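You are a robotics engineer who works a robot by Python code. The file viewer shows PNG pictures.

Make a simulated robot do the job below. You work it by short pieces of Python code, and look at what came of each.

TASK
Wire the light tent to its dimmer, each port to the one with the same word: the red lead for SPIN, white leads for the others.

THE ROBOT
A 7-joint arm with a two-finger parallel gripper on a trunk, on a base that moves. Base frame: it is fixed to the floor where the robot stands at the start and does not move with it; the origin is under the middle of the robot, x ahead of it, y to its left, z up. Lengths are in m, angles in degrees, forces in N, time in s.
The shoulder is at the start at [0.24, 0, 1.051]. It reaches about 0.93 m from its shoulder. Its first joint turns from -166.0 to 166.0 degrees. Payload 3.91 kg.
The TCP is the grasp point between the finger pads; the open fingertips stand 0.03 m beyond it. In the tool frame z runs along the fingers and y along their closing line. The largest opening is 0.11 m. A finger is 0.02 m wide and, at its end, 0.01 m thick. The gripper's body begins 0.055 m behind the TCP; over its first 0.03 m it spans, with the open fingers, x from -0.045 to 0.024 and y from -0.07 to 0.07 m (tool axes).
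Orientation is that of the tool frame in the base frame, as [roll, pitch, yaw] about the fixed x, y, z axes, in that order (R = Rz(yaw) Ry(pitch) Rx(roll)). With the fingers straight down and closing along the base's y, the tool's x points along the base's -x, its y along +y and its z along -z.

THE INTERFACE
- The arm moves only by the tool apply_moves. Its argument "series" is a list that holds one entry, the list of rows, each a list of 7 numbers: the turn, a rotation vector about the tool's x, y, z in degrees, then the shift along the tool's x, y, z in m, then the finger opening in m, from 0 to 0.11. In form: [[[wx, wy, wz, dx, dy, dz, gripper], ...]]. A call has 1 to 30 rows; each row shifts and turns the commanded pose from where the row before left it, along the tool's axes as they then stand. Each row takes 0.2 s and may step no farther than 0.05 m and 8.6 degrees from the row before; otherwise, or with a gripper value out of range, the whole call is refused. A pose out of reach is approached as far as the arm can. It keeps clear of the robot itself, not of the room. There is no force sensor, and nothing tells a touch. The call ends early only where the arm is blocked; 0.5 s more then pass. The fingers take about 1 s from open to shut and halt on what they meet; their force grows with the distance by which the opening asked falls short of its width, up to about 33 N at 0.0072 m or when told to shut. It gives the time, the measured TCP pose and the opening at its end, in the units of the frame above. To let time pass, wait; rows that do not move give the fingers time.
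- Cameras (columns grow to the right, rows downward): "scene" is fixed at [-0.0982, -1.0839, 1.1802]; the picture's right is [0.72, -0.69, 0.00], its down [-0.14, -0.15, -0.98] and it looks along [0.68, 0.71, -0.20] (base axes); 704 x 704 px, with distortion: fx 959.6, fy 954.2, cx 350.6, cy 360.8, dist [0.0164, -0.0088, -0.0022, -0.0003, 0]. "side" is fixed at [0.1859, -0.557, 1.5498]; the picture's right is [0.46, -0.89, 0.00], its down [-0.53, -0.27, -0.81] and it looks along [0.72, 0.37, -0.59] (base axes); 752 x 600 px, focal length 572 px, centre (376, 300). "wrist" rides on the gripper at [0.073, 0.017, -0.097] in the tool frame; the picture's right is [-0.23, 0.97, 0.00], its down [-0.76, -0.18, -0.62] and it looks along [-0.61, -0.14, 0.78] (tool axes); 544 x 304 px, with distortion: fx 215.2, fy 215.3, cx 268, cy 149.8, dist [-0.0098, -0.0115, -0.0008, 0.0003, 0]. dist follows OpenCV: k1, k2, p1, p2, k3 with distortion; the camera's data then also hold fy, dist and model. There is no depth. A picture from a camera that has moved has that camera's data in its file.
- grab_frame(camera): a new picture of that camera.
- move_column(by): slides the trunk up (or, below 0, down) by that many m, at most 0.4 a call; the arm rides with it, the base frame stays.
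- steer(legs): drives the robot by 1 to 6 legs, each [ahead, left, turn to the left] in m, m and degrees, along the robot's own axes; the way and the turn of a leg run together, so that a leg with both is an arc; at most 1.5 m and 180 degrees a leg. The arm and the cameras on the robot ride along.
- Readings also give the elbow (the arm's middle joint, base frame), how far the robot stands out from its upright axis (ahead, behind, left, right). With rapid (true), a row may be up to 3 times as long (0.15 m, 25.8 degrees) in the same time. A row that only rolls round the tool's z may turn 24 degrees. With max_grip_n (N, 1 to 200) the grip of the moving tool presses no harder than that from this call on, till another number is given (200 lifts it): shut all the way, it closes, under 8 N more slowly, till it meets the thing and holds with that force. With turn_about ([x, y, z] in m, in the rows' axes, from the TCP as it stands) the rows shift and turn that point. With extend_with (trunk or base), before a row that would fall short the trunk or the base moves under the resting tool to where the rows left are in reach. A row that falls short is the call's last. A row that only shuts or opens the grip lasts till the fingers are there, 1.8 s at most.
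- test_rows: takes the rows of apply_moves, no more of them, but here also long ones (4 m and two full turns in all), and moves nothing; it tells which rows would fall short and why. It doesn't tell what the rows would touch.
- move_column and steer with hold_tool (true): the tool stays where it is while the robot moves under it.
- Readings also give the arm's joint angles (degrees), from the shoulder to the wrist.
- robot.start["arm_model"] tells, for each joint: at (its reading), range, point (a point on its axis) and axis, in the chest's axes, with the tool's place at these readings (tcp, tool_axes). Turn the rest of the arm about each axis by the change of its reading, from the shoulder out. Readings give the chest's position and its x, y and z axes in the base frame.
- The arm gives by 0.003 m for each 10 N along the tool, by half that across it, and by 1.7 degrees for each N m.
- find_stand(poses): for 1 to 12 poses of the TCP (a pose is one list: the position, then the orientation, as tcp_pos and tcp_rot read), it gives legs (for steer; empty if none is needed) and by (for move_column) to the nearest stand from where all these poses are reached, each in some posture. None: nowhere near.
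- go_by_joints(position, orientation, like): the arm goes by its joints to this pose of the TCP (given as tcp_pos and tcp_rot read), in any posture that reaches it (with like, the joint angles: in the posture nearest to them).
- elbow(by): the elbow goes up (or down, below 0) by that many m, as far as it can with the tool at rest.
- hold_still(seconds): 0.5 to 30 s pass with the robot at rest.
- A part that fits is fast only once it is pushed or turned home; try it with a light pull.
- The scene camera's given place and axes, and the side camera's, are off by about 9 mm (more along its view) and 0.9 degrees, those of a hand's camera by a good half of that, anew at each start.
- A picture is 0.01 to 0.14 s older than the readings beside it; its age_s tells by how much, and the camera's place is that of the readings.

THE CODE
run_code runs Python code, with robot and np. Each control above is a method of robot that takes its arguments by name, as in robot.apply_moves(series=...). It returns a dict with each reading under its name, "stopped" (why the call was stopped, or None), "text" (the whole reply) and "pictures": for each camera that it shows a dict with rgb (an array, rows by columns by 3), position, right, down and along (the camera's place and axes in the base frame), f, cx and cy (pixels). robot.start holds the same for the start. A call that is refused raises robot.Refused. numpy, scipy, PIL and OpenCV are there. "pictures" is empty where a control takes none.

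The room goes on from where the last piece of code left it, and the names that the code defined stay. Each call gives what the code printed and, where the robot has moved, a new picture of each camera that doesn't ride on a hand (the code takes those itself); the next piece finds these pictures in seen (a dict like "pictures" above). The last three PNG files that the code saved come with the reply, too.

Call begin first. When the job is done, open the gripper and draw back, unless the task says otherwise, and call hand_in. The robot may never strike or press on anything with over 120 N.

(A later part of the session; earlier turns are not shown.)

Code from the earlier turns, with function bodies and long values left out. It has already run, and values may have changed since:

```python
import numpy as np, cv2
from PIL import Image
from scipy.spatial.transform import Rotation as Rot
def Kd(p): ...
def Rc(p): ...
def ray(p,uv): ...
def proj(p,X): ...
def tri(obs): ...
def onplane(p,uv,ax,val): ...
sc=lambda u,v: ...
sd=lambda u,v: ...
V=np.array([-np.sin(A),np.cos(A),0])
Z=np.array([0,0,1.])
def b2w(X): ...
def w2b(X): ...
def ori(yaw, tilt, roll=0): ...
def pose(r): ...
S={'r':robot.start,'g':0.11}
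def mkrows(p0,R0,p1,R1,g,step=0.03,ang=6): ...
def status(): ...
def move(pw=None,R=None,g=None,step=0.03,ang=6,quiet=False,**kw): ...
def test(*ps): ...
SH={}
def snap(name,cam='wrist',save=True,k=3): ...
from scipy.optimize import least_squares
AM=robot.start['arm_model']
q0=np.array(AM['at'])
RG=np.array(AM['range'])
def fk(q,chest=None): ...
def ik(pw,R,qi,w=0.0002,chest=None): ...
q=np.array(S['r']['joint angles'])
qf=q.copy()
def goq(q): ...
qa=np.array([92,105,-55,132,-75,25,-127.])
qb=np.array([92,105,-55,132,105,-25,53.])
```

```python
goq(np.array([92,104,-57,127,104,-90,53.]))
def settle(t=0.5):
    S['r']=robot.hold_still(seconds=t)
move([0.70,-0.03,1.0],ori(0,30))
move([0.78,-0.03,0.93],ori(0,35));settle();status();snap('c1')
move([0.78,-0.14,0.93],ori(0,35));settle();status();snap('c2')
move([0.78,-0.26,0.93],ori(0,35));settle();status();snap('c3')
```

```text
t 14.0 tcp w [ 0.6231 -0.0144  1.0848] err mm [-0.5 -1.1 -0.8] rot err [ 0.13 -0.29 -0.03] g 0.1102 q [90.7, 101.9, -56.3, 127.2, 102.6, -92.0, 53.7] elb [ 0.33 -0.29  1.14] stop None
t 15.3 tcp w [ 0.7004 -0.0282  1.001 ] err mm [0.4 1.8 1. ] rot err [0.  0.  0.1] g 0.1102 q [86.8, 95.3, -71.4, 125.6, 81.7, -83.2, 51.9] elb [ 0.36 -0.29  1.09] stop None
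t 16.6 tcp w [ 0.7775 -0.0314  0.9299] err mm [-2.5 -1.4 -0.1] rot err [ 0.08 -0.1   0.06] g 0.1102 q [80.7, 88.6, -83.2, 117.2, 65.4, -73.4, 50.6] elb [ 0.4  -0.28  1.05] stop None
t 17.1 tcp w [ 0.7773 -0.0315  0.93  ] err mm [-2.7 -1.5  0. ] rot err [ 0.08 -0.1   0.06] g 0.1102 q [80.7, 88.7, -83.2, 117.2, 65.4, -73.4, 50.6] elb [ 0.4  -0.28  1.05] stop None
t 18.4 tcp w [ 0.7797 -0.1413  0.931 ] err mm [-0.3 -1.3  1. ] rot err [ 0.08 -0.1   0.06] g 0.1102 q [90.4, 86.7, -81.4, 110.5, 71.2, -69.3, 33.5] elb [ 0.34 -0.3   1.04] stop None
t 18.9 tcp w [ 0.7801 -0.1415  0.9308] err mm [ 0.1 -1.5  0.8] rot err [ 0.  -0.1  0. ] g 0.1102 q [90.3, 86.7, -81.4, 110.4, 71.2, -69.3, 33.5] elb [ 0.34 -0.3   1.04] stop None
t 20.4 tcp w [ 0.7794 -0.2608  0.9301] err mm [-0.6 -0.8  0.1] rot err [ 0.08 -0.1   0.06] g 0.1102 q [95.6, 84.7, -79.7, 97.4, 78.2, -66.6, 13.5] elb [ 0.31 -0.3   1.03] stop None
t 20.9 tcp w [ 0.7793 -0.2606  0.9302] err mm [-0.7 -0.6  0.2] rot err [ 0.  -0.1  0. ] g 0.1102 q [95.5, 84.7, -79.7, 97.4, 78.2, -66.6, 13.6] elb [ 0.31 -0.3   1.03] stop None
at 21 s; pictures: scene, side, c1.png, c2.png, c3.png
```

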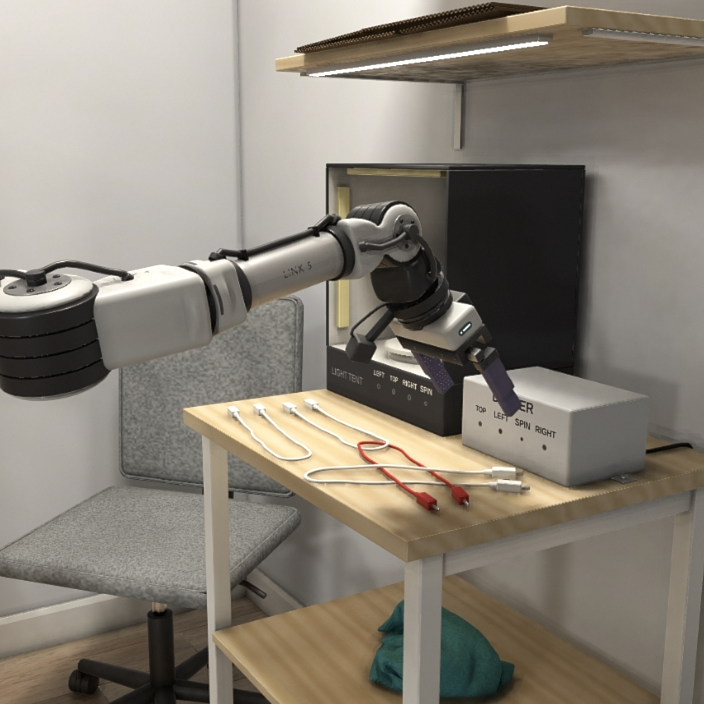

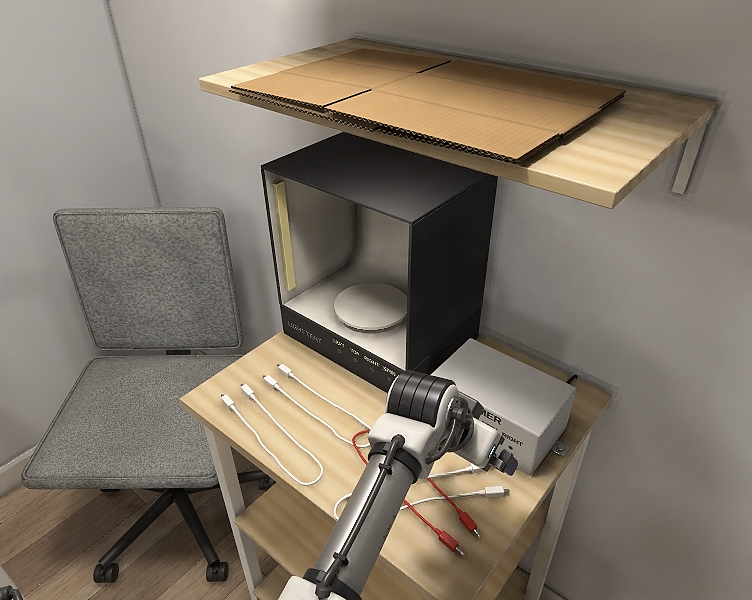

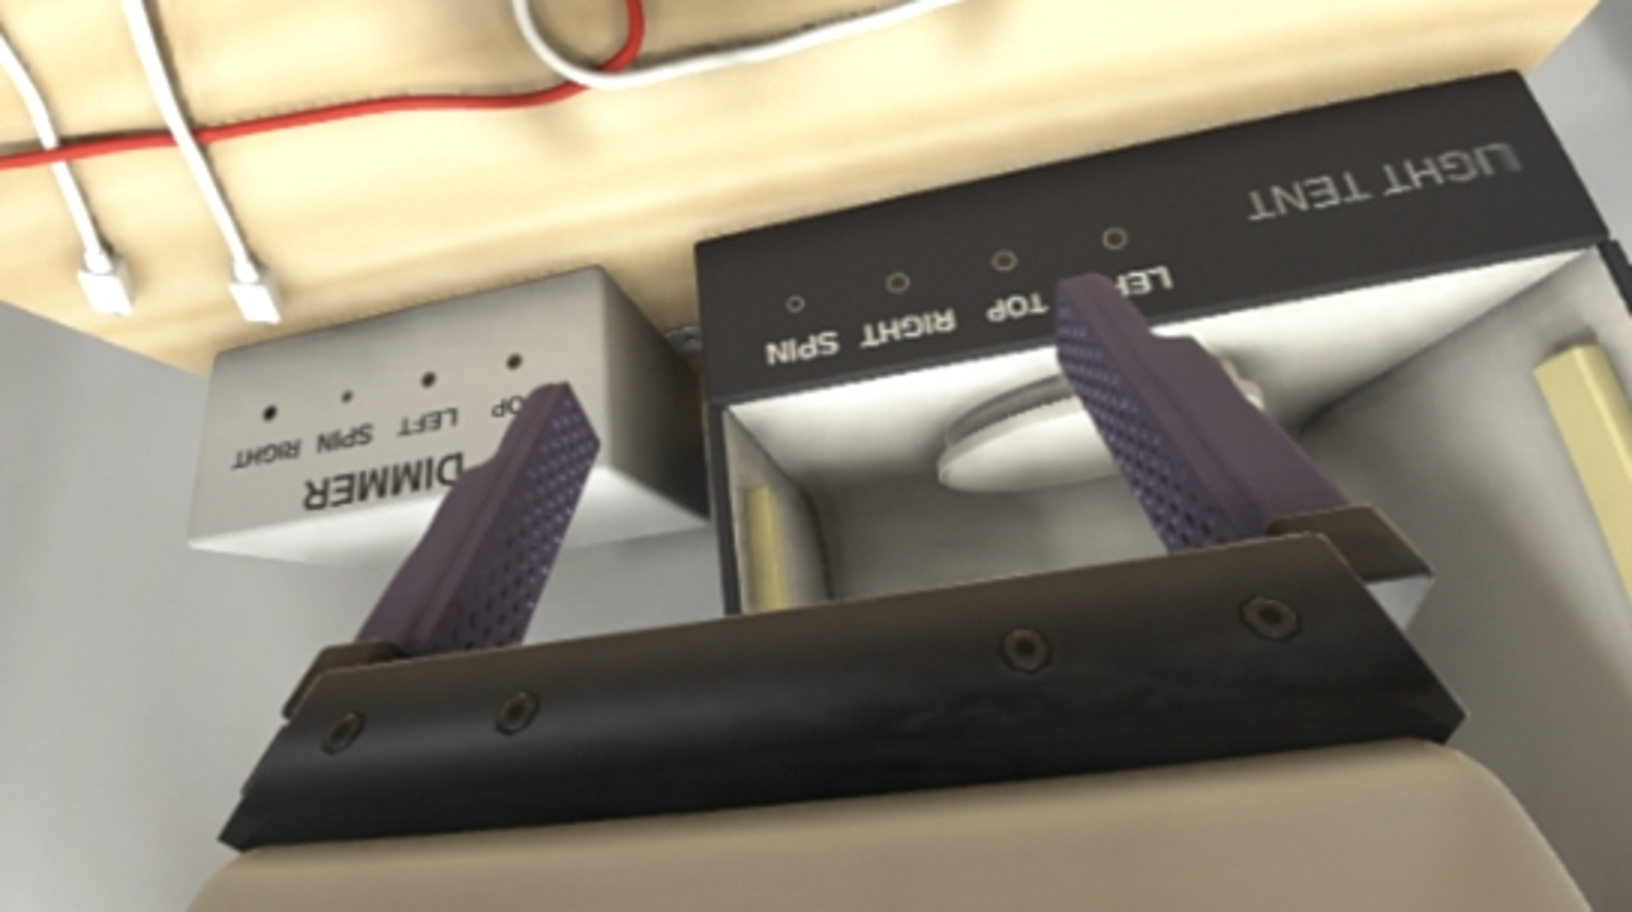

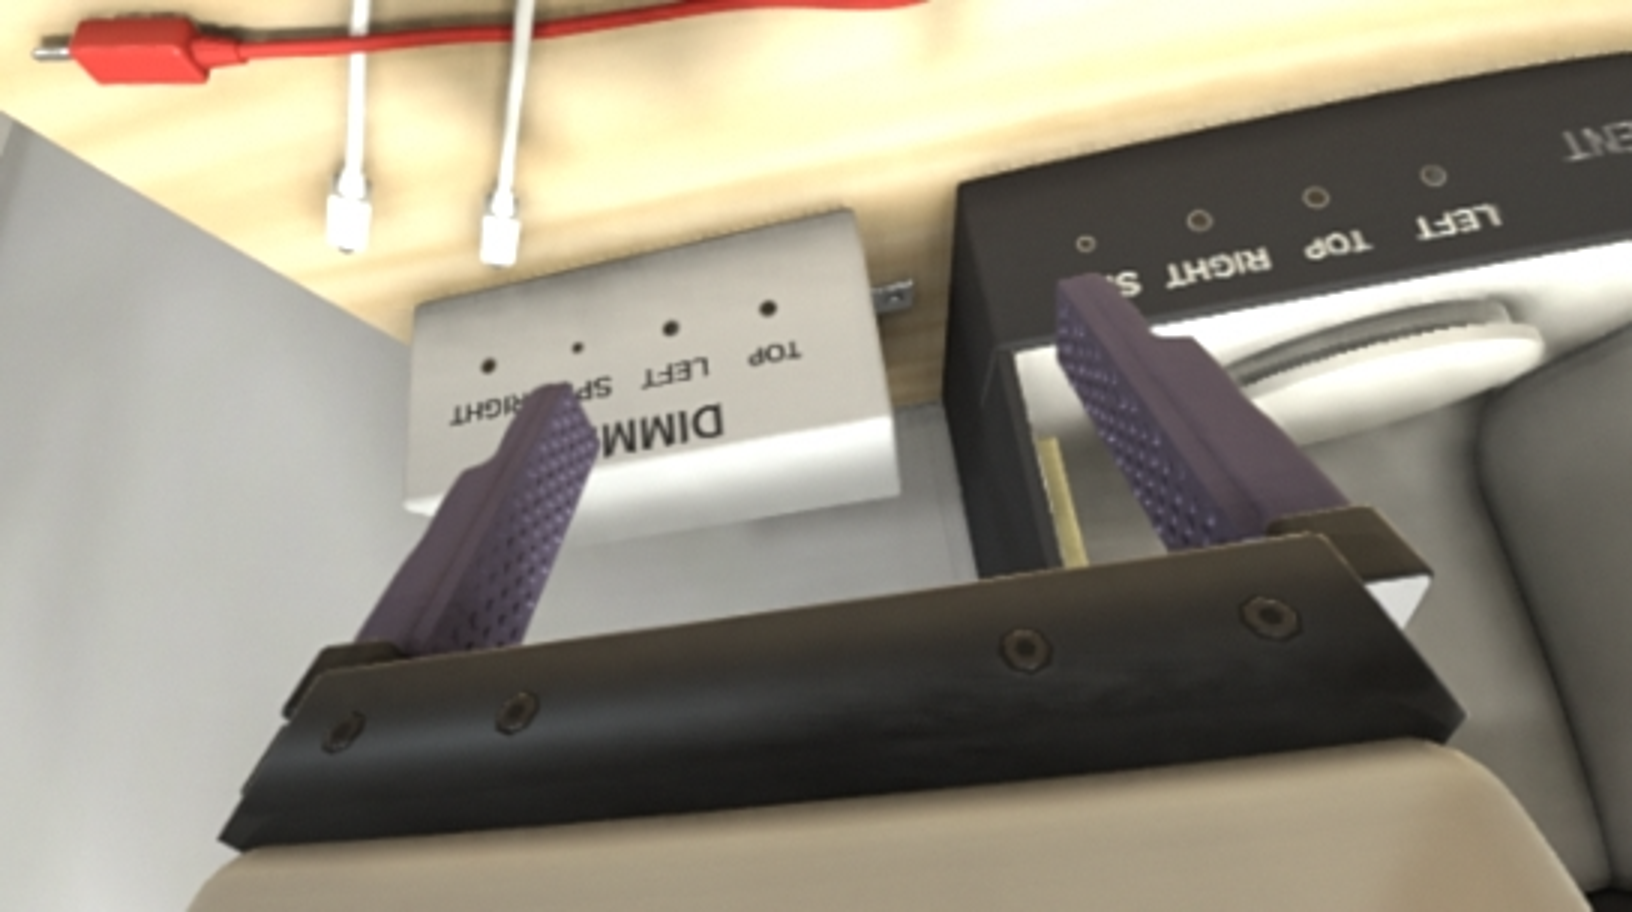

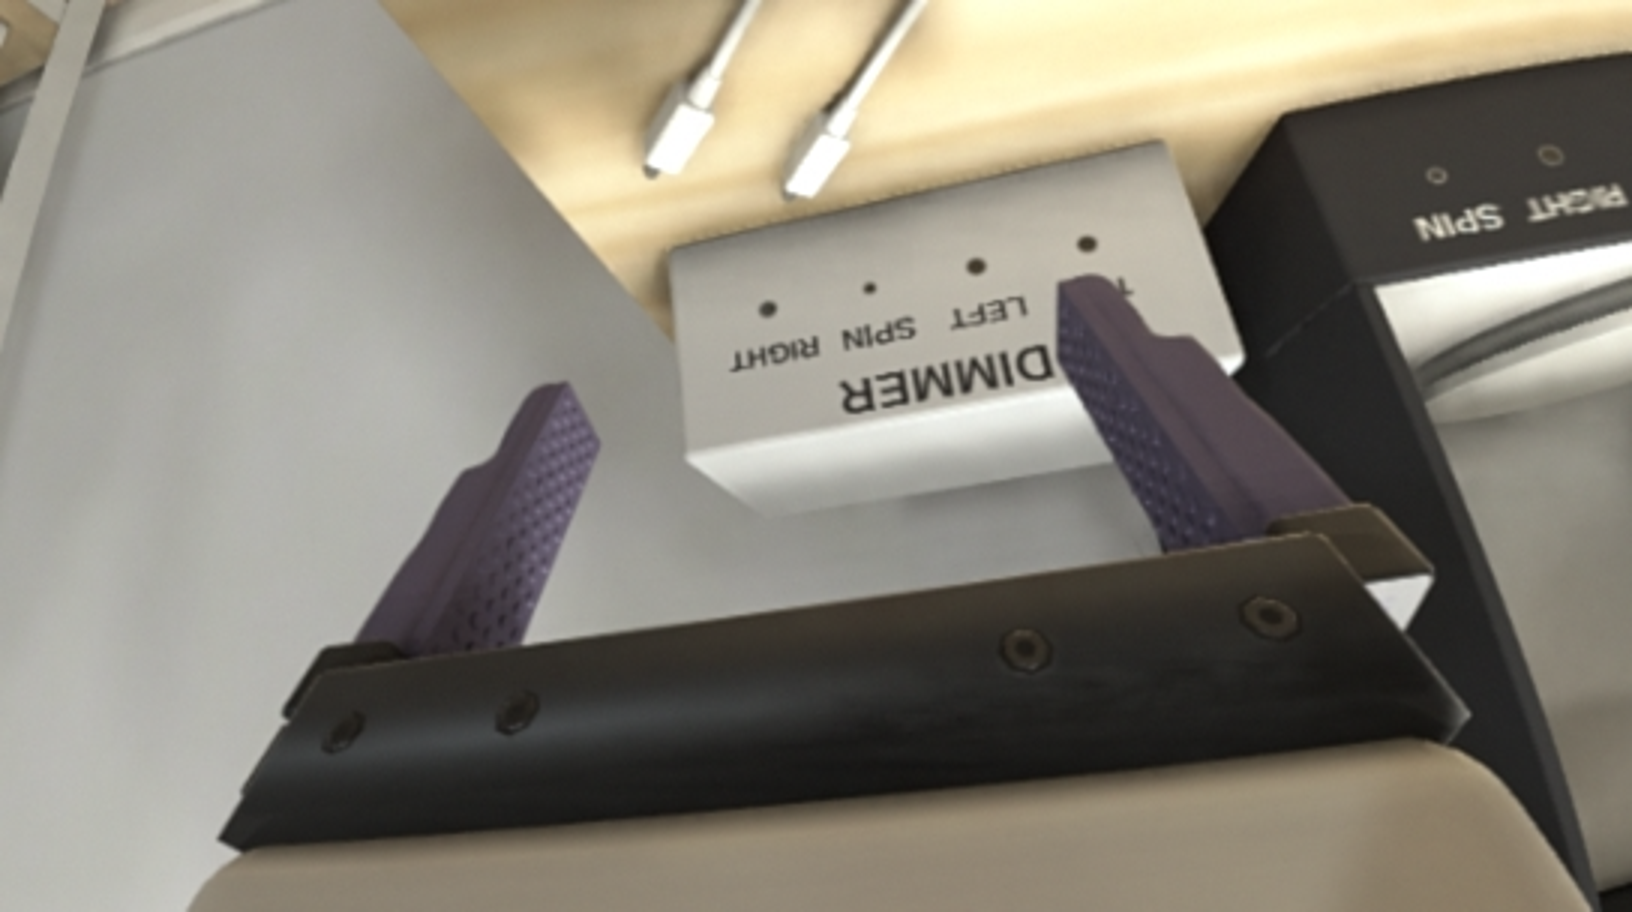

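```python
move([0.74,-0.14,0.94],ori(0,35))
S['r']=robot.move_column(by=0.08);S['p']=S['p']+np.array([0,0,0.08]);status()
views=[([0.76,-0.14,0.95],ori(0,10)),([0.77,-0.14,0.93],ori(0,55)),([0.76,-0.08,0.94],ori(30,35)),([0.76,-0.18,0.94],ori(-30,35)),([0.77,-0.16,0.95],ori(0,35,25)),([0.77,-0.10,0.95],ori(0,35,-25)),([0.72,-0.12,0.92],ori(0,35)),([0.80,-0.02,0.91],ori(0,35)),([0.80,-0.12,0.91],ori(0,35)),([0.80,-0.25,0.91],ori(0,35)),([0.76,-0.22,0.94],ori(25,30,-15)),([0.76,-0.02,0.94],ori(-25,30,15))]
for i,(pw,R) in enumerate(views):
    if not move(pw,R,quiet=True): break
    settle();status();snap('c%d'%(i+4),save=False)
ims=[SH['c%d'%i]['rgb'] for i in range(4,16)]
Image.fromarray(np.vstack([np.hstack(ims[i:i+3]) for i in range(0,12,3)])).save('m.png')
```

```text
t 22.3 tcp w [ 0.7391 -0.1407  0.9402] err mm [-0.9 -0.7  0.2] rot err [ 0.  -0.1  0. ] g 0.1102 q [95.7, 86.4, -79.3, 117.7, 72.2, -71.8, 34.8] elb [ 0.31 -0.3   1.04] stop None
t 23.8 tcp w [ 0.7395 -0.1406  1.019 ] err mm [-0.5 -0.6 -1. ] rot err [ 0.08 -0.1   0.06] g 0.1102 q [95.8, 87.2, -79.7, 117.6, 72.8, -71.0, 35.0] elb [ 0.3  -0.3   1.12] stop None
t 25.8 tcp w [ 0.7602 -0.1396  0.9492] err mm [ 0.2  0.4 -0.8] rot err [-0.2   0.   -0.03] g 0.1102 q [81.9, 88.4, -86.7, 98.5, 84.1, -84.7, 28.1] elb [ 0.39 -0.28  1.13] stop None
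t 28.2 tcp w [ 0.7676 -0.1407  0.9301] err mm [-2.4 -0.7  0.1] rot err [ 0.23 -0.2  -0.07] g 0.1102 q [101.4, 69.0, -92.8, 119.9, 39.4, -51.0, 38.7] elb [ 0.27 -0.29  1.01] stop None
t 30.3 tcp w [ 0.7572 -0.0794  0.9398] err mm [-2.8  0.6 -0.2] rot err [ 0.13 -0.39 -0.06] g 0.1102 q [91.9, 84.6, -91.2, 112.0, 83.1, -55.5, 2.3] elb [ 0.33 -0.3   1.11] stop None
t 33.2 tcp w [ 0.7591 -0.1797  0.9407] err mm [-0.9  0.3  0.7] rot err [-0.19 -0.01  0.19] g 0.1102 q [90.2, 87.9, -91.3, 113.3, 55.0, -75.7, 68.9] elb [ 0.34 -0.3   1.11] stop None
t 35.5 tcp w [ 0.7691 -0.1587  0.9503] err mm [-0.9  1.3  0.3] rot err [-0.04  0.03  0.26] g 0.1102 q [96.6, 75.7, -82.3, 103.2, 89.1, -60.1, 21.9] elb [ 0.3  -0.3   1.05] stop None
t 38.3 tcp w [ 0.7694 -0.1     0.9518] err mm [-0.6  0.   1.8] rot err [ 0.1  -0.47  0.19] g 0.1102 q [81.7, 93.1, -97.2, 119.5, 46.4, -77.5, 49.2] elb [ 0.39 -0.28  1.15] stop None
t 40.3 tcp w [ 0.7203 -0.1195  0.9199] err mm [ 0.3  0.5 -0.1] rot err [-0.08 -0.2  -0.16] g 0.1102 q [98.1, 83.2, -94.4, 122.7, 59.1, -62.4, 42.2] elb [ 0.29 -0.31  1.09] stop None
t 42.2 tcp w [ 0.7991 -0.0199  0.9101] err mm [-0.9  0.1  0.1] rot err [-0.  -0.3 -0.1] g 0.1102 q [77.4, 82.4, -92.7, 113.4, 54.5, -67.7, 53.3] elb [ 0.41 -0.26  1.08] stop None
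t 43.9 tcp w [ 0.7992 -0.1185  0.9102] err mm [-0.8  1.5  0.2] rot err [-0.  -0.3 -0.1] g 0.1102 q [86.7, 83.0, -92.6, 108.1, 61.3, -61.0, 38.9] elb [ 0.36 -0.29  1.08] stop None
t 45.8 tcp w [ 0.7987 -0.2496  0.9112] err mm [-1.3  0.4  1.2] rot err [-0.  -0.2 -0.1] g 0.1102 q [93.2, 83.2, -90.7, 94.7, 74.0, -55.8, 16.2] elb [ 0.32 -0.3   1.08] stop None
t 47.7 tcp w [ 0.7602 -0.2202  0.9413] err mm [ 0.2 -0.2  1.3] rot err [-0.2  -0.03  0.1 ] g 0.1102 q [97.7, 90.3, -91.2, 105.4, 78.0, -57.3, -6.3] elb [ 0.3  -0.31  1.12] stop None
t 50.6 tcp w [ 0.7606 -0.0203  0.94  ] err mm [ 0.6 -0.3  0. ] rot err [-0.26 -0.09  0.01] g 0.1102 q [81.2, 81.5, -87.4, 120.8, 57.5, -76.0, 81.5] elb [ 0.39 -0.27  1.07] stop None
at 51 s; pictures: scene, side, m.png
```

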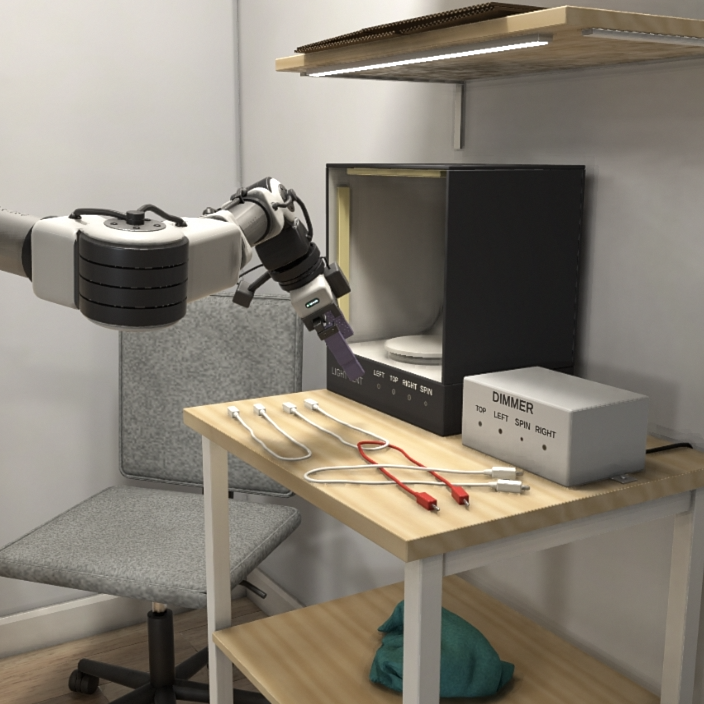

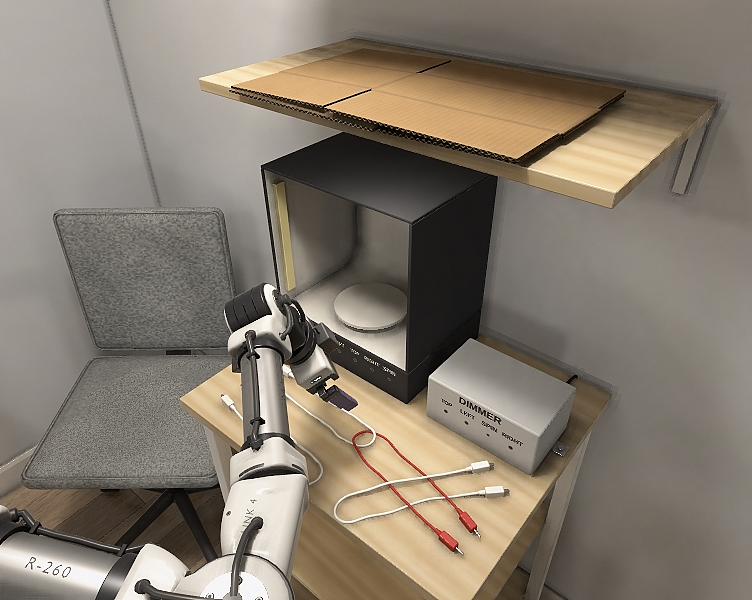

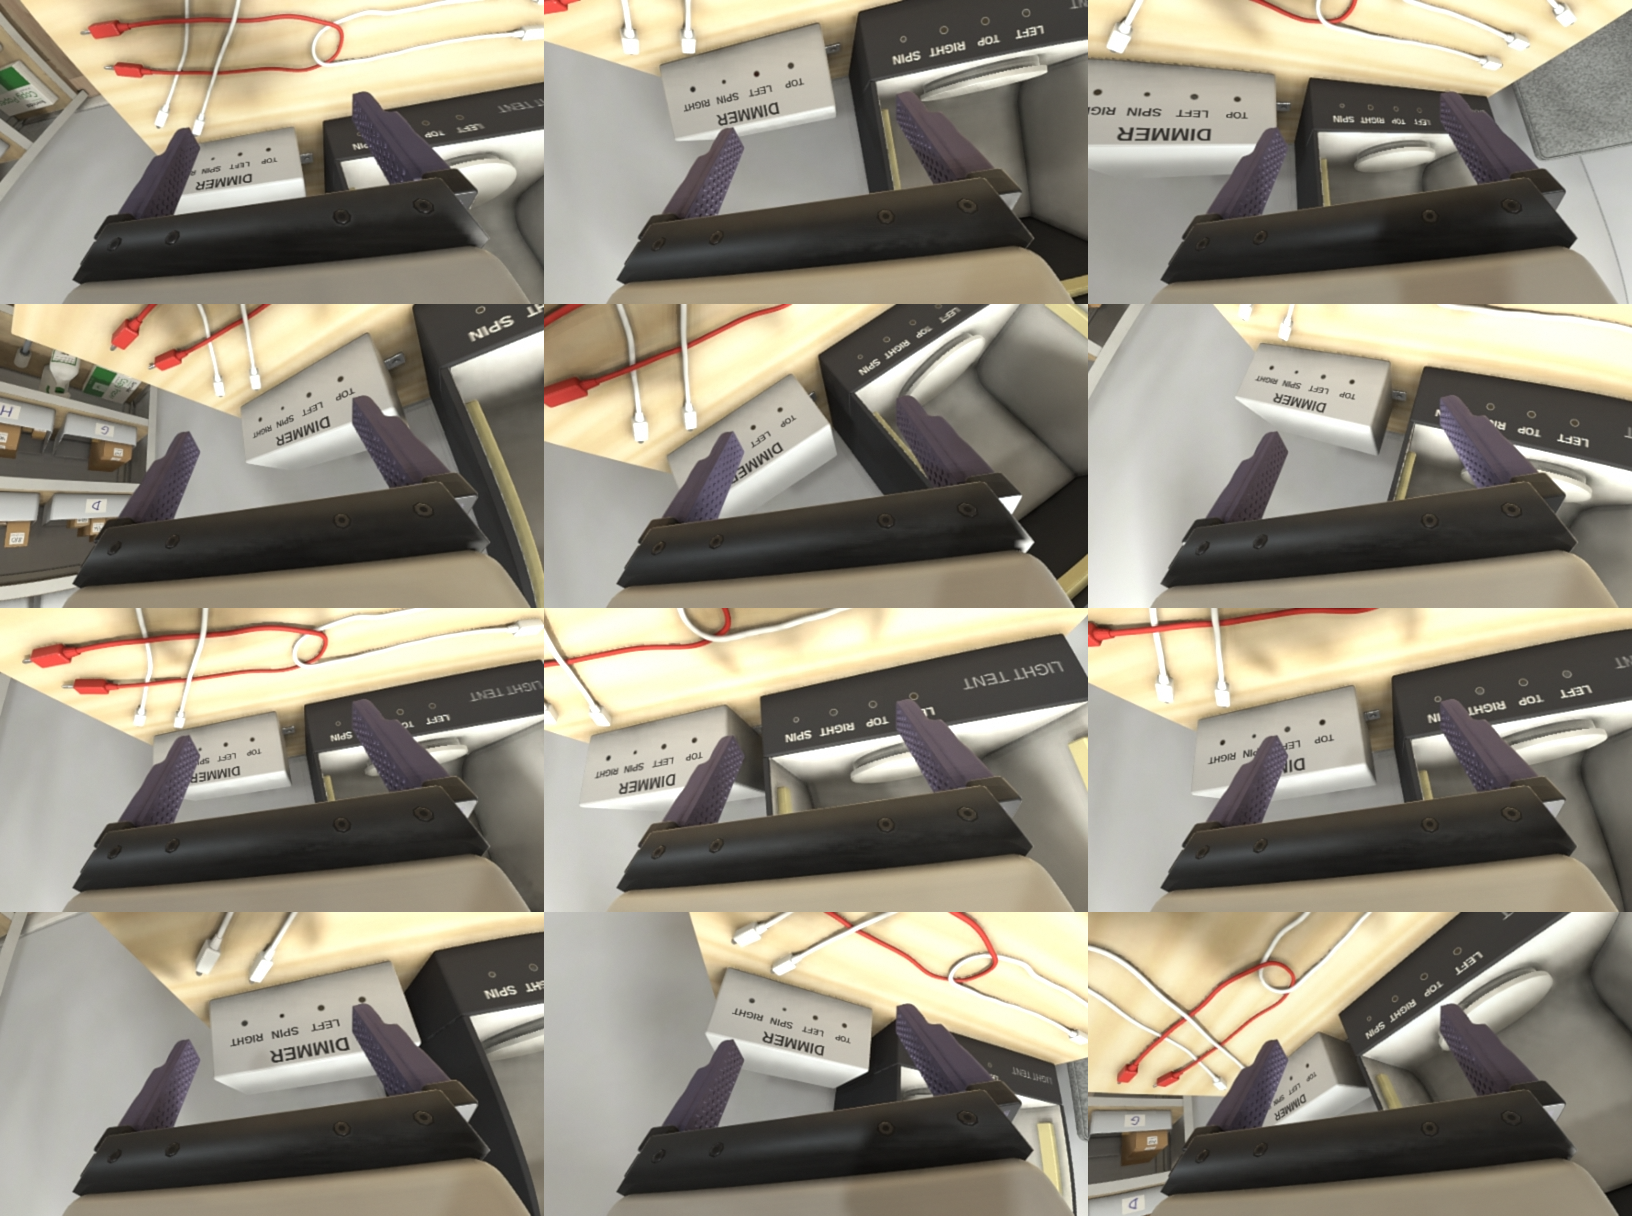

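```python
from scipy import ndimage as ndi
k3=lambda u,v:((u+.5)/3-.5,(v+.5)/3-.5)
man={'c1':{'tL':(1114,238),'tT':(1004,260),'tR':(897,282),'tS':(795,303),'dT':(514,361),'dL':(428,379),'dS':(347,397),'dR':(269,412)},
'c2':{'tL':(1433,175),'tT':(1316,197),'tR':(1199,220),'tS':(1086,243),'dT':(768,308),'dL':(671,328),'dS':(577,347),'dR':(488,366)},
'c3':{'tR':(1550,154),'tS':(1436,175),'dT':(1087,244),'dL':(976,266),'dS':(870,288),'dR':(768,309)}}
PN=['tL','tT','tR','tS','dT','dL','dS','dR'];PT={}
for k in PN:
    X,e=tri([(SH[c],k3(*man[c][k])) for c in man if k in man[c]]);PT[k]=X;print(k,b2w(X),e)
# nominal hand-eye
ts=[];Rs=[]
for n,p in SH.items():
    ts.append(p['R'].T@(p['position']-p['tcp']));Rs.append(p['R'].T@Rc(p))
print(np.mean(ts,0),np.std(ts,0))
HE={'t':np.mean(ts,0),'R':Rot.from_matrix(Rs).mean().as_matrix()};HE0=dict(HE)
def mkcam(p,tcp,R,he=None):
    he=he or HE
    c=dict(p);c['position']=tcp+R@he['t'];M=R@he['R'];c['right'],c['down'],c['along']=M.T;return c
def rect(p,O,ex,ey,w,h,res):
    xs=(np.arange(int(w/res)+1)*res-w/2);ys=(np.arange(int(h/res)+1)*res-h/2)
    G=O+xs[None,:,None]*ex+ys[:,None,None]*ey
    uv=proj(p,G.reshape(-1,3)).reshape(len(ys),len(xs),2).astype(np.float32)
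    return cv2.remap(p['rgb'],uv[...,0],uv[...,1],cv2.INTER_CUBIC),uv,xs,ys
def detect(p,k,X,search=0.006):
    res=0.0002
    if ((X-p['position'])@p['along'])<0.05: return None
    im,uv,xs,ys=rect(p,X,-V,-Z,2*search+0.014,2*search+0.014,res)
    if uv[...,0].min()<0 or uv[...,1].min()<0 or uv[...,0].max()>p['rgb'].shape[1]-1 or uv[...,1].max()>p['rgb'].shape[0]-1: 
        if not (3<uv[len(ys)//2,len(xs)//2,0]<p['rgb'].shape[1]-4 and 5<uv[len(ys)//2,len(xs)//2,1]<p['rgb'].shape[0]-4): return None
    g=im.astype(np.float32).mean(2)
    a=np.arange(-28,29)*res;rr=np.hypot(*np.meshgrid(a,a))
    if k[0]=='d':
        r0=0.0022 if k[1]=='S' else 0.0032
        T=ndi.gaussian_filter((rr>r0).astype(np.float32),4)
    else:
        r0=0.0024 if k[1]=='S' else 0.0034
        T=np.exp(-((rr-r0)/0.0011)**2/2).astype(np.float32)
    M=cv2.matchTemplate(g,T,cv2.TM_CCOEFF_NORMED)
    j,i=np.unravel_index(M.argmax(),M.shape)
    if j in(0,M.shape[0]-1) or i in (0,M.shape[1]-1): return None
    di=0.5*(M[j,i-1]-M[j,i+1])/(M[j,i-1]-2*M[j,i]+M[j,i+1]);dj=0.5*(M[j-1,i]-M[j+1,i])/(M[j-1,i]-2*M[j,i]+M[j+1,i])
    Y=X-V*(xs[i+28]+di*res)-Z*(ys[j+28]+dj*res)
    return proj(p,Y)[0],float(M.max()),Y
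OBS={}
for n,p in SH.items():
    OBS[n]={}
    for k in PN:
        d=detect(p,k,PT[k])
        if d and d[1]>(0.85 if k[0]=='d' else 0.65): OBS[n][k]=d[0]
    print(n,{k:(v-proj(p,PT[k])[0]).round(1).tolist() for k,v in OBS[n].items()})
```

```text
tL [0.891  0.079  0.8398] [0.0005, 0.0005]
tT [0.8907 0.0388 0.8394] [0.0005, 0.0005]
tR [ 0.8871 -0.0026  0.8408] [0.0005, 0.0011, 0.0006]
tS [ 0.8868 -0.0424  0.8407] [0.0005, 0.0009, 0.0005]
dT [ 0.8856 -0.1624  0.8401] [0.0007, 0.001, 0.0004]
dL [ 0.8852 -0.2024  0.8398] [0.0006, 0.0008, 0.0003]
dS [ 0.8848 -0.2424  0.8397] [0.0005, 0.0008, 0.0003]
dR [ 0.8843 -0.2825  0.8394] [0.0008, 0.0009, 0.0002]
[ 0.0721  0.0176 -0.0966] [0.0009 0.0007 0.0009]
a1 {'tL': [-0.7, -0.6], 'tR': [-0.3, -0.3], 'tS': [-0.3, -0.2], 'dT': [-0.4, -0.4], 'dL': [-0.3, -0.5], 'dR': [-0.3, -0.6]}
c1 {'tL': [0.0, -0.4], 'tT': [-0.1, -0.3], 'tR': [0.5, -0.3], 'tS': [0.3, -0.2], 'dT': [0.2, -0.4], 'dL': [0.2, -0.3], 'dS': [0.2, -0.5], 'dR': [0.3, -0.3]}
c2 {'tL': [-0.1, 0.6], 'tT': [-0.1, 0.6], 'tR': [-0.9, 0.9], 'tS': [-0.8, 0.9], 'dT': [-0.7, 0.7], 'dL': [-0.6, 0.6], 'dS': [-0.4, 0.5], 'dR': [-0.2, 0.5]}
c3 {'tR': [0.8, -0.2], 'tS': [0.6, -0.3], 'dT': [0.3, -0.3], 'dL': [0.1, -0.2], 'dS': [0.0, -0.3], 'dR': [0.1, -0.1]}
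c4 {'tL': [0.1, -2.2], 'tT': [0.1, -2.2], 'dT': [-0.2, -1.6], 'dL': [-0.2, -1.6], 'dS': [-0.2, -1.7]}
c5 {'tL': [1.1, 2.0], 'tT': [1.0, 2.0], 'tR': [0.1, 1.7], 'tS': [-0.1, 1.5], 'dT': [-0.0, 1.4], 'dL': [0.1, 1.5], 'dS': [0.1, 1.3], 'dR': [0.2, 1.3]}
c6 {'tL': [2.1, -0.9], 'tT': [2.1, -1.0], 'tR': [1.7, -0.8], 'tS': [1.5, -1.0], 'dT': [1.3, -1.4], 'dL': [1.2, -1.5], 'dS': [1.0, -1.8], 'dR': [0.8, -1.7]}
c7 {'dT': [-3.2, 2.3], 'dL': [-2.8, 2.0], 'dS': [-2.5, 1.7], 'dR': [-2.1, 1.7]}
c8 {'tT': [-0.4, 0.5], 'tR': [-0.9, 1.2], 'tS': [-0.8, 1.1], 'dT': [-0.3, 0.7], 'dL': [-0.0, 0.6]}
c9 {'tL': [0.3, 0.1], 'tT': [0.1, 0.2], 'tR': [0.0, 0.3], 'dT': [0.2, 0.3], 'dL': [0.3, 0.3], 'dS': [0.4, 0.3], 'dR': [0.5, 0.4]}
c10 {'tL': [-0.2, 0.7], 'tT': [-0.3, 0.8], 'tS': [-0.7, 0.4], 'dT': [-0.9, 0.1], 'dL': [-0.8, 0.1]}
c11 {'tL': [-1.1, -0.2], 'tT': [-1.3, -0.1], 'tR': [-0.7, -0.2], 'tS': [-0.8, -0.2], 'dT': [-0.8, -0.4], 'dL': [-0.8, -0.3], 'dS': [-0.8, -0.5], 'dR': [-0.6, -0.4]}
c12 {'tL': [1.5, 0.9], 'tT': [1.3, 0.9], 'tR': [0.1, 1.0], 'tS': [-0.2, 0.8], 'dT': [-0.6, 0.7], 'dL': [-0.7, 0.6], 'dS': [-0.9, 0.5], 'dR': [-0.9, 0.6]}
c13 {'tR': [1.8, 1.1], 'tS': [1.7, 1.0], 'dT': [1.1, 0.5], 'dL': [0.9, 0.9], 'dS': [0.7, 0.8], 'dR': [0.6, 0.8]}
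c14 {'tL': [2.2, 1.1], 'dT': [0.7, 0.5], 'dL': [0.7, 0.5], 'dS': [0.7, 0.3], 'dR': [0.6, 0.4]}
c15 {'tL': [-3.1, 2.4], 'tT': [-2.9, 2.4], 'tR': [-1.5, 1.6], 'tS': [-1.5, 1.5], 'dT': [-1.5, 1.1], 'dL': [-1.3, 1.0], 'dR': [-2.5, -1.2]}
at 51 s; pictures: none, as the robot has not moved
```

```python
OBS['c15'].pop('dR',None)
def base_pose(p,mode):
    if mode=='cam':
        R=Rc(p)@HE0['R'].T; return p['position']-R@HE0['t'],R
    if mode=='cmd': return p['cp'],p['cR']
    return p['tcp'],p['R']
def BA(mode,names,free=False,sp=0.0005,sr=0.1):
    def un(x):
        he={'t':HE0['t']+x[:3],'R':HE0['R']@Rot.from_rotvec(x[3:6]).as_matrix()}
        return he,x[6:30].reshape(8,3)
    def f(x):
        he,X=un(x);o=[]
        for j,n in enumerate(names):
            t,R=base_pose(SH[n],mode)
            if free:
                d=x[30+6*j:36+6*j];t=t+d[:3];R=R@Rot.from_rotvec(d[3:]).as_matrix()
                o+=list(d[:3]/sp*0.15)+list(np.degrees(d[3:])/sr*0.15)
            c=mkcam(SH[n],t,R,he);ks=list(OBS[n])
            o+=list((proj(c,X[[PN.index(k) for k in ks]])-np.array([OBS[n][k] for k in ks])).ravel())
        return np.array(o)
    x0=np.r_[np.zeros(6),np.array([PT[k] for k in PN]).ravel(),np.zeros(6*len(names) if free else 0)]
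    s=least_squares(f,x0,x_scale=0.001)
    he,X=un(s.x)
    cov=np.linalg.inv(s.jac.T@s.jac)*np.mean(s.fun**2)
    print(mode,'rms',np.sqrt(np.mean(s.fun**2)).round(3),'dt mm',s.x[:3]*1000,'dr',np.degrees(s.x[3:6]),'sd',np.sqrt(np.diag(cov))[:9]*1000)
    return he,X,s
names=['c%d'%i for i in range(1,16)]
for m in ['cam','cmd','tcp']:
    he,X,s=BA(m,names);print(b2w(X))
for n in names:
    t,R=base_pose(SH[n],'cam');print(n,b2w(t-SH[n]['cp'])*1000,b2w(t-SH[n]['tcp'])*1000,b2w(np.degrees(Rot.from_matrix(R@SH[n]['cR'].T).as_rotvec())).round(2))
```

```text
cam rms 0.503 dt mm [ 2.8376 -0.7538 -2.6707] dr [ 0.2291 -0.0918 -0.3071] sd [0.5241 0.4511 0.3752 1.7413 1.4053 0.8143 0.6842 0.3865 0.5063]
[[ 0.8838  0.0761  0.8403]
 [ 0.8835  0.0361  0.84  ]
 [ 0.8818 -0.0043  0.8407]
 [ 0.8812 -0.0443  0.8407]
 [ 0.8803 -0.1639  0.8404]
 [ 0.88   -0.2038  0.8403]
 [ 0.8797 -0.2438  0.8402]
 [ 0.8796 -0.2839  0.8401]]
cmd rms 0.548 dt mm [ 4.0368 -0.1973 -2.3452] dr [-0.1141 -0.2744 -0.369 ] sd [0.5668 0.489  0.4076 1.8824 1.5308 0.8849 0.747  0.4192 0.5509]
[[ 0.8848  0.0756  0.8391]
 [ 0.8843  0.0355  0.839 ]
 [ 0.8829 -0.0048  0.8396]
 [ 0.8822 -0.0449  0.8399]
 [ 0.8801 -0.1644  0.8403]
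 [ 0.8794 -0.2042  0.8405]
 [ 0.8787 -0.2437  0.8409]
 [ 0.8779 -0.2832  0.8411]]
tcp rms 0.612 dt mm [ 4.1205 -0.945  -2.5492] dr [-0.0091  0.2542 -0.5063] sd [0.6332 0.5461 0.4533 2.1106 1.7079 0.9856 0.8276 0.4687 0.6103]
[[ 0.8813  0.0761  0.8405]
 [ 0.8809  0.0363  0.8406]
 [ 0.8799 -0.0037  0.8411]
 [ 0.8797 -0.0435  0.8411]
 [ 0.8797 -0.1628  0.8409]
 [ 0.8797 -0.2026  0.841 ]
 [ 0.8794 -0.2425  0.841 ]
 [ 0.8794 -0.2825  0.841 ]]
c1 [-1.0399 -0.7274  0.8938] [1.6173 0.7923 0.8938] [ 0.03 -0.12  0.08]
c2 [-0.0759 -1.2739  0.5119] [-0.1878  0.2702 -0.2881] [ 0.02 -0.13  0.11]
c3 [-1.4076 -0.1866 -0.8519] [-0.7413  0.3884 -1.0519] [-0.03  0.01  0.08]
c4 [-1.7353  1.2449  0.6884] [-1.9476  0.8848  1.4884] [-0.08 -0.02  0.13]
c5 [-0.7841 -0.3437 -1.0033] [ 1.6421  0.3248 -1.1033] [ 0.19 -0.13 -0.14]
c6 [-2.3592  0.0449 -0.4801] [ 0.4079 -0.5628 -0.2801] [ 0.14 -0.4  -0.12]
c7 [-1.6968 -0.3734  1.0353] [-0.8089 -0.6782  0.3353] [-0.3   0.01  0.03]
c8 [ 0.9539  0.2789 -0.4623] [ 1.8842 -0.9805 -0.7623] [-0.13 -0.03  0.17]
c9 [0.009  0.1621 0.8384] [ 0.6531  0.1234 -0.9616] [ 0.04 -0.42  0.17]
c10 [0.6472 0.0357 0.1891] [ 0.3452 -0.4492  0.2891] [ 0.12 -0.13 -0.09]
c11 [-0.5693  1.0827 -0.1706] [ 0.2998  0.9417 -0.2706] [ 0.01 -0.18 -0.06]
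c12 [-0.705   0.6912  1.1407] [ 0.0614 -0.8214  0.9407] [ 0.04 -0.25 -0.11]
c13 [-1.1559  0.0941  1.4595] [ 0.1299 -0.2887  0.2595] [-0.01 -0.2  -0.09]
c14 [-0.6759 -1.5081  1.3745] [-0.8288 -1.2818  0.0745] [-0.02 -0.19  0.14]
c15 [-0.7351  0.348   1.2291] [-1.3508  0.6262  1.2291] [-0.27 -0.11 -0.11]
at 51 s; pictures: none, as the robot has not moved
```

```python
_bp=base_pose
def base_pose(p,mode='avg'):
    if mode!='avg': return _bp(p,mode)
    t1,R1=_bp(p,'cam');t2,R2=_bp(p,'tcp');t3,R3=_bp(p,'cmd')
    return 0.37*t1+0.37*t2+0.26*t3,Rot.from_matrix([R1,R2]).mean().as_matrix()
he,X,s=BA('avg',names);print(b2w(X))
he,X,s=BA('avg',names,free=True,sp=0.0005,sr=0.06);print(b2w(X))
print((s.x[30:].reshape(-1,6)*[1000,1000,1000,57.3,57.3,57.3]).round(2))
HE=he
for k,x in zip(PN,X): PT[k]=x
def wc(p):
    if isinstance(p,str): p=SH[p]
    return mkcam(p,*base_pose(p))
# finger tip corners in the tool frame
c0=mkcam(SH['c3'],np.zeros(3),np.eye(3))
for uv,y in [((570,382),-0.055),((601,443),-0.055),((1059,284),0.055),((1057,355),0.055)]:
    print(onplane(c0,k3(*uv),1,y))
```

```text
avg rms 0.371 dt mm [ 3.7179 -0.6666 -2.5528] dr [ 0.0715  0.039  -0.3785] sd [0.3844 0.3314 0.2755 1.2791 1.035  0.5987 0.5027 0.2842 0.3712]
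[[ 0.8827  0.0761  0.8403]
 [ 0.8824  0.0361  0.8402]
 [ 0.8812 -0.004   0.8407]
 [ 0.8807 -0.0439  0.8407]
 [ 0.88   -0.1633  0.8406]
 [ 0.8798 -0.2032  0.8405]
 [ 0.8795 -0.2431  0.8406]
 [ 0.8793 -0.283   0.8405]]
avg rms 0.055 dt mm [ 3.8914 -0.5134 -2.5464] dr [ 0.0358  0.0088 -0.397 ] sd [0.224  0.2124 0.2489 0.5571 0.542  0.5815 0.2698 0.2188 0.2782]
[[ 0.8822  0.0758  0.8404]
 [ 0.8819  0.0359  0.8404]
 [ 0.8816 -0.0039  0.8404]
 [ 0.8812 -0.0438  0.8404]
 [ 0.8802 -0.1635  0.8404]
 [ 0.8798 -0.2033  0.8405]
 [ 0.8795 -0.2432  0.8405]
 [ 0.8792 -0.2831  0.8405]]
[[ 0.12 -0.92  0.45  0.03 -0.02  0.02]
 [-0.53  0.51  0.02 -0.03  0.01 -0.01]
 [ 0.15  0.05  0.07 -0.   -0.    0.01]
 [-0.07  0.09  0.46 -0.   -0.01 -0.02]
 [ 0.02  0.1  -0.23 -0.02  0.01 -0.  ]
 [ 0.3  -0.01 -0.12  0.   -0.01  0.01]
 [ 0.04  0.06  0.02  0.   -0.   -0.01]
 [-0.46  0.03  0.39 -0.03 -0.    0.03]
 [-0.3  -0.24 -0.2   0.01  0.03  0.03]
 [ 0.71  0.36  0.07 -0.01 -0.02 -0.02]
 [ 0.06  0.58 -0.26 -0.01  0.01 -0.  ]
 [ 0.3  -0.15 -0.29  0.01  0.   -0.03]
 [ 0.24 -0.79  0.09  0.03 -0.01  0.01]
 [-0.08  0.41 -0.28 -0.01  0.01 -0.  ]
 [-0.51 -0.06 -0.19  0.02  0.01 -0.02]]
[ 0.009  -0.055   0.0285]
[-0.0089 -0.055   0.0278]
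[0.0104 0.055  0.0256]
[-0.0069  0.055   0.0261]
at 51 s; pictures: none, as the robot has not moved
```

```python
def refine(n):
    # per-view pose from the ports
    p=SH[n];t0,R0=base_pose(p);c=mkcam(p,t0,R0);ob={}
    for k in PN:
        d=detect(c,k,PT[k],0.004)
        if d and d[1]>(0.85 if k[0]=='d' else 0.68): ob[k]=d[0]
    if not ob: return c,t0,R0,ob
    def f(d):
        c=mkcam(p,t0+d[:3],R0@Rot.from_rotvec(d[3:]).as_matrix())
        return np.r_[((proj(c,np.array([PT[k] for k in ob]))-np.array(list(ob.values())))/0.1).ravel(),d[:3]/0.0005,np.degrees(d[3:])/0.06]
    s=least_squares(f,np.zeros(6),x_scale=0.001,loss='soft_l1')
    t,R=t0+s.x[:3],R0@Rot.from_rotvec(s.x[3:]).as_matrix()
    return mkcam(p,t,R),t,R,ob
C={n:refine(n)[0] for n in ['c1','c2','c3','c4','c10','c11','c12','c13','c14','c15','a1']}
for uv in [(600,265),(697,243),(1519,71),(217,353)]:
    print(b2w(onplane(C['c1'],k3(*uv),2,0.805)))
print(b2w(tri([(C['c1'],k3(600,265)),(C['c2'],k3(852,208)),(C['c3'],k3(1165,141))])[0]))
print(b2w(tri([(C['c1'],k3(697,243)),(C['c2'],k3(959,184)),(C['c3'],k3(1283,114))])[0]))
print(b2w(tri([(C['c1'],k3(217,353)),(C['c2'],k3(416,306)),(C['c3'],k3(670,248))])[0]))
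move([0.70,0.0,0.95],ori(0,10));settle();snap('o1')
move([0.72,0.06,0.92],ori(90,25));settle();snap('o2')
```

```text
[ 0.879  -0.1232  0.805 ]
[ 0.8792 -0.0804  0.805 ]
[0.882 0.231 0.805]
[ 0.8771 -0.3156  0.805 ]
[ 0.8824 -0.1248  0.8027]
[ 0.8833 -0.0818  0.8019]
[ 0.8814 -0.3214  0.802 ]
t 52.3 tcp w [0.7016 0.0016 0.9497] err mm [ 1.6  1.6 -0.3] rot err [0.1  0.   0.22] g 0.1102 q [76.9, 90.9, -85.9, 117.7, 84.7, -87.0, 52.4] elb [ 0.42 -0.26  1.13] stop None
t 56.6 tcp w [0.7192 0.0595 0.9203] err mm [-0.8 -0.5  0.3] rot err [ 0.1  -0.36  0.13] g 0.1102 q [73.1, 78.2, -83.4, 106.0, 98.4, -82.0, -47.0] elb [ 0.44 -0.25  1.05] stop None
at 57 s; pictures: scene, side, o1.png, o2.png
```

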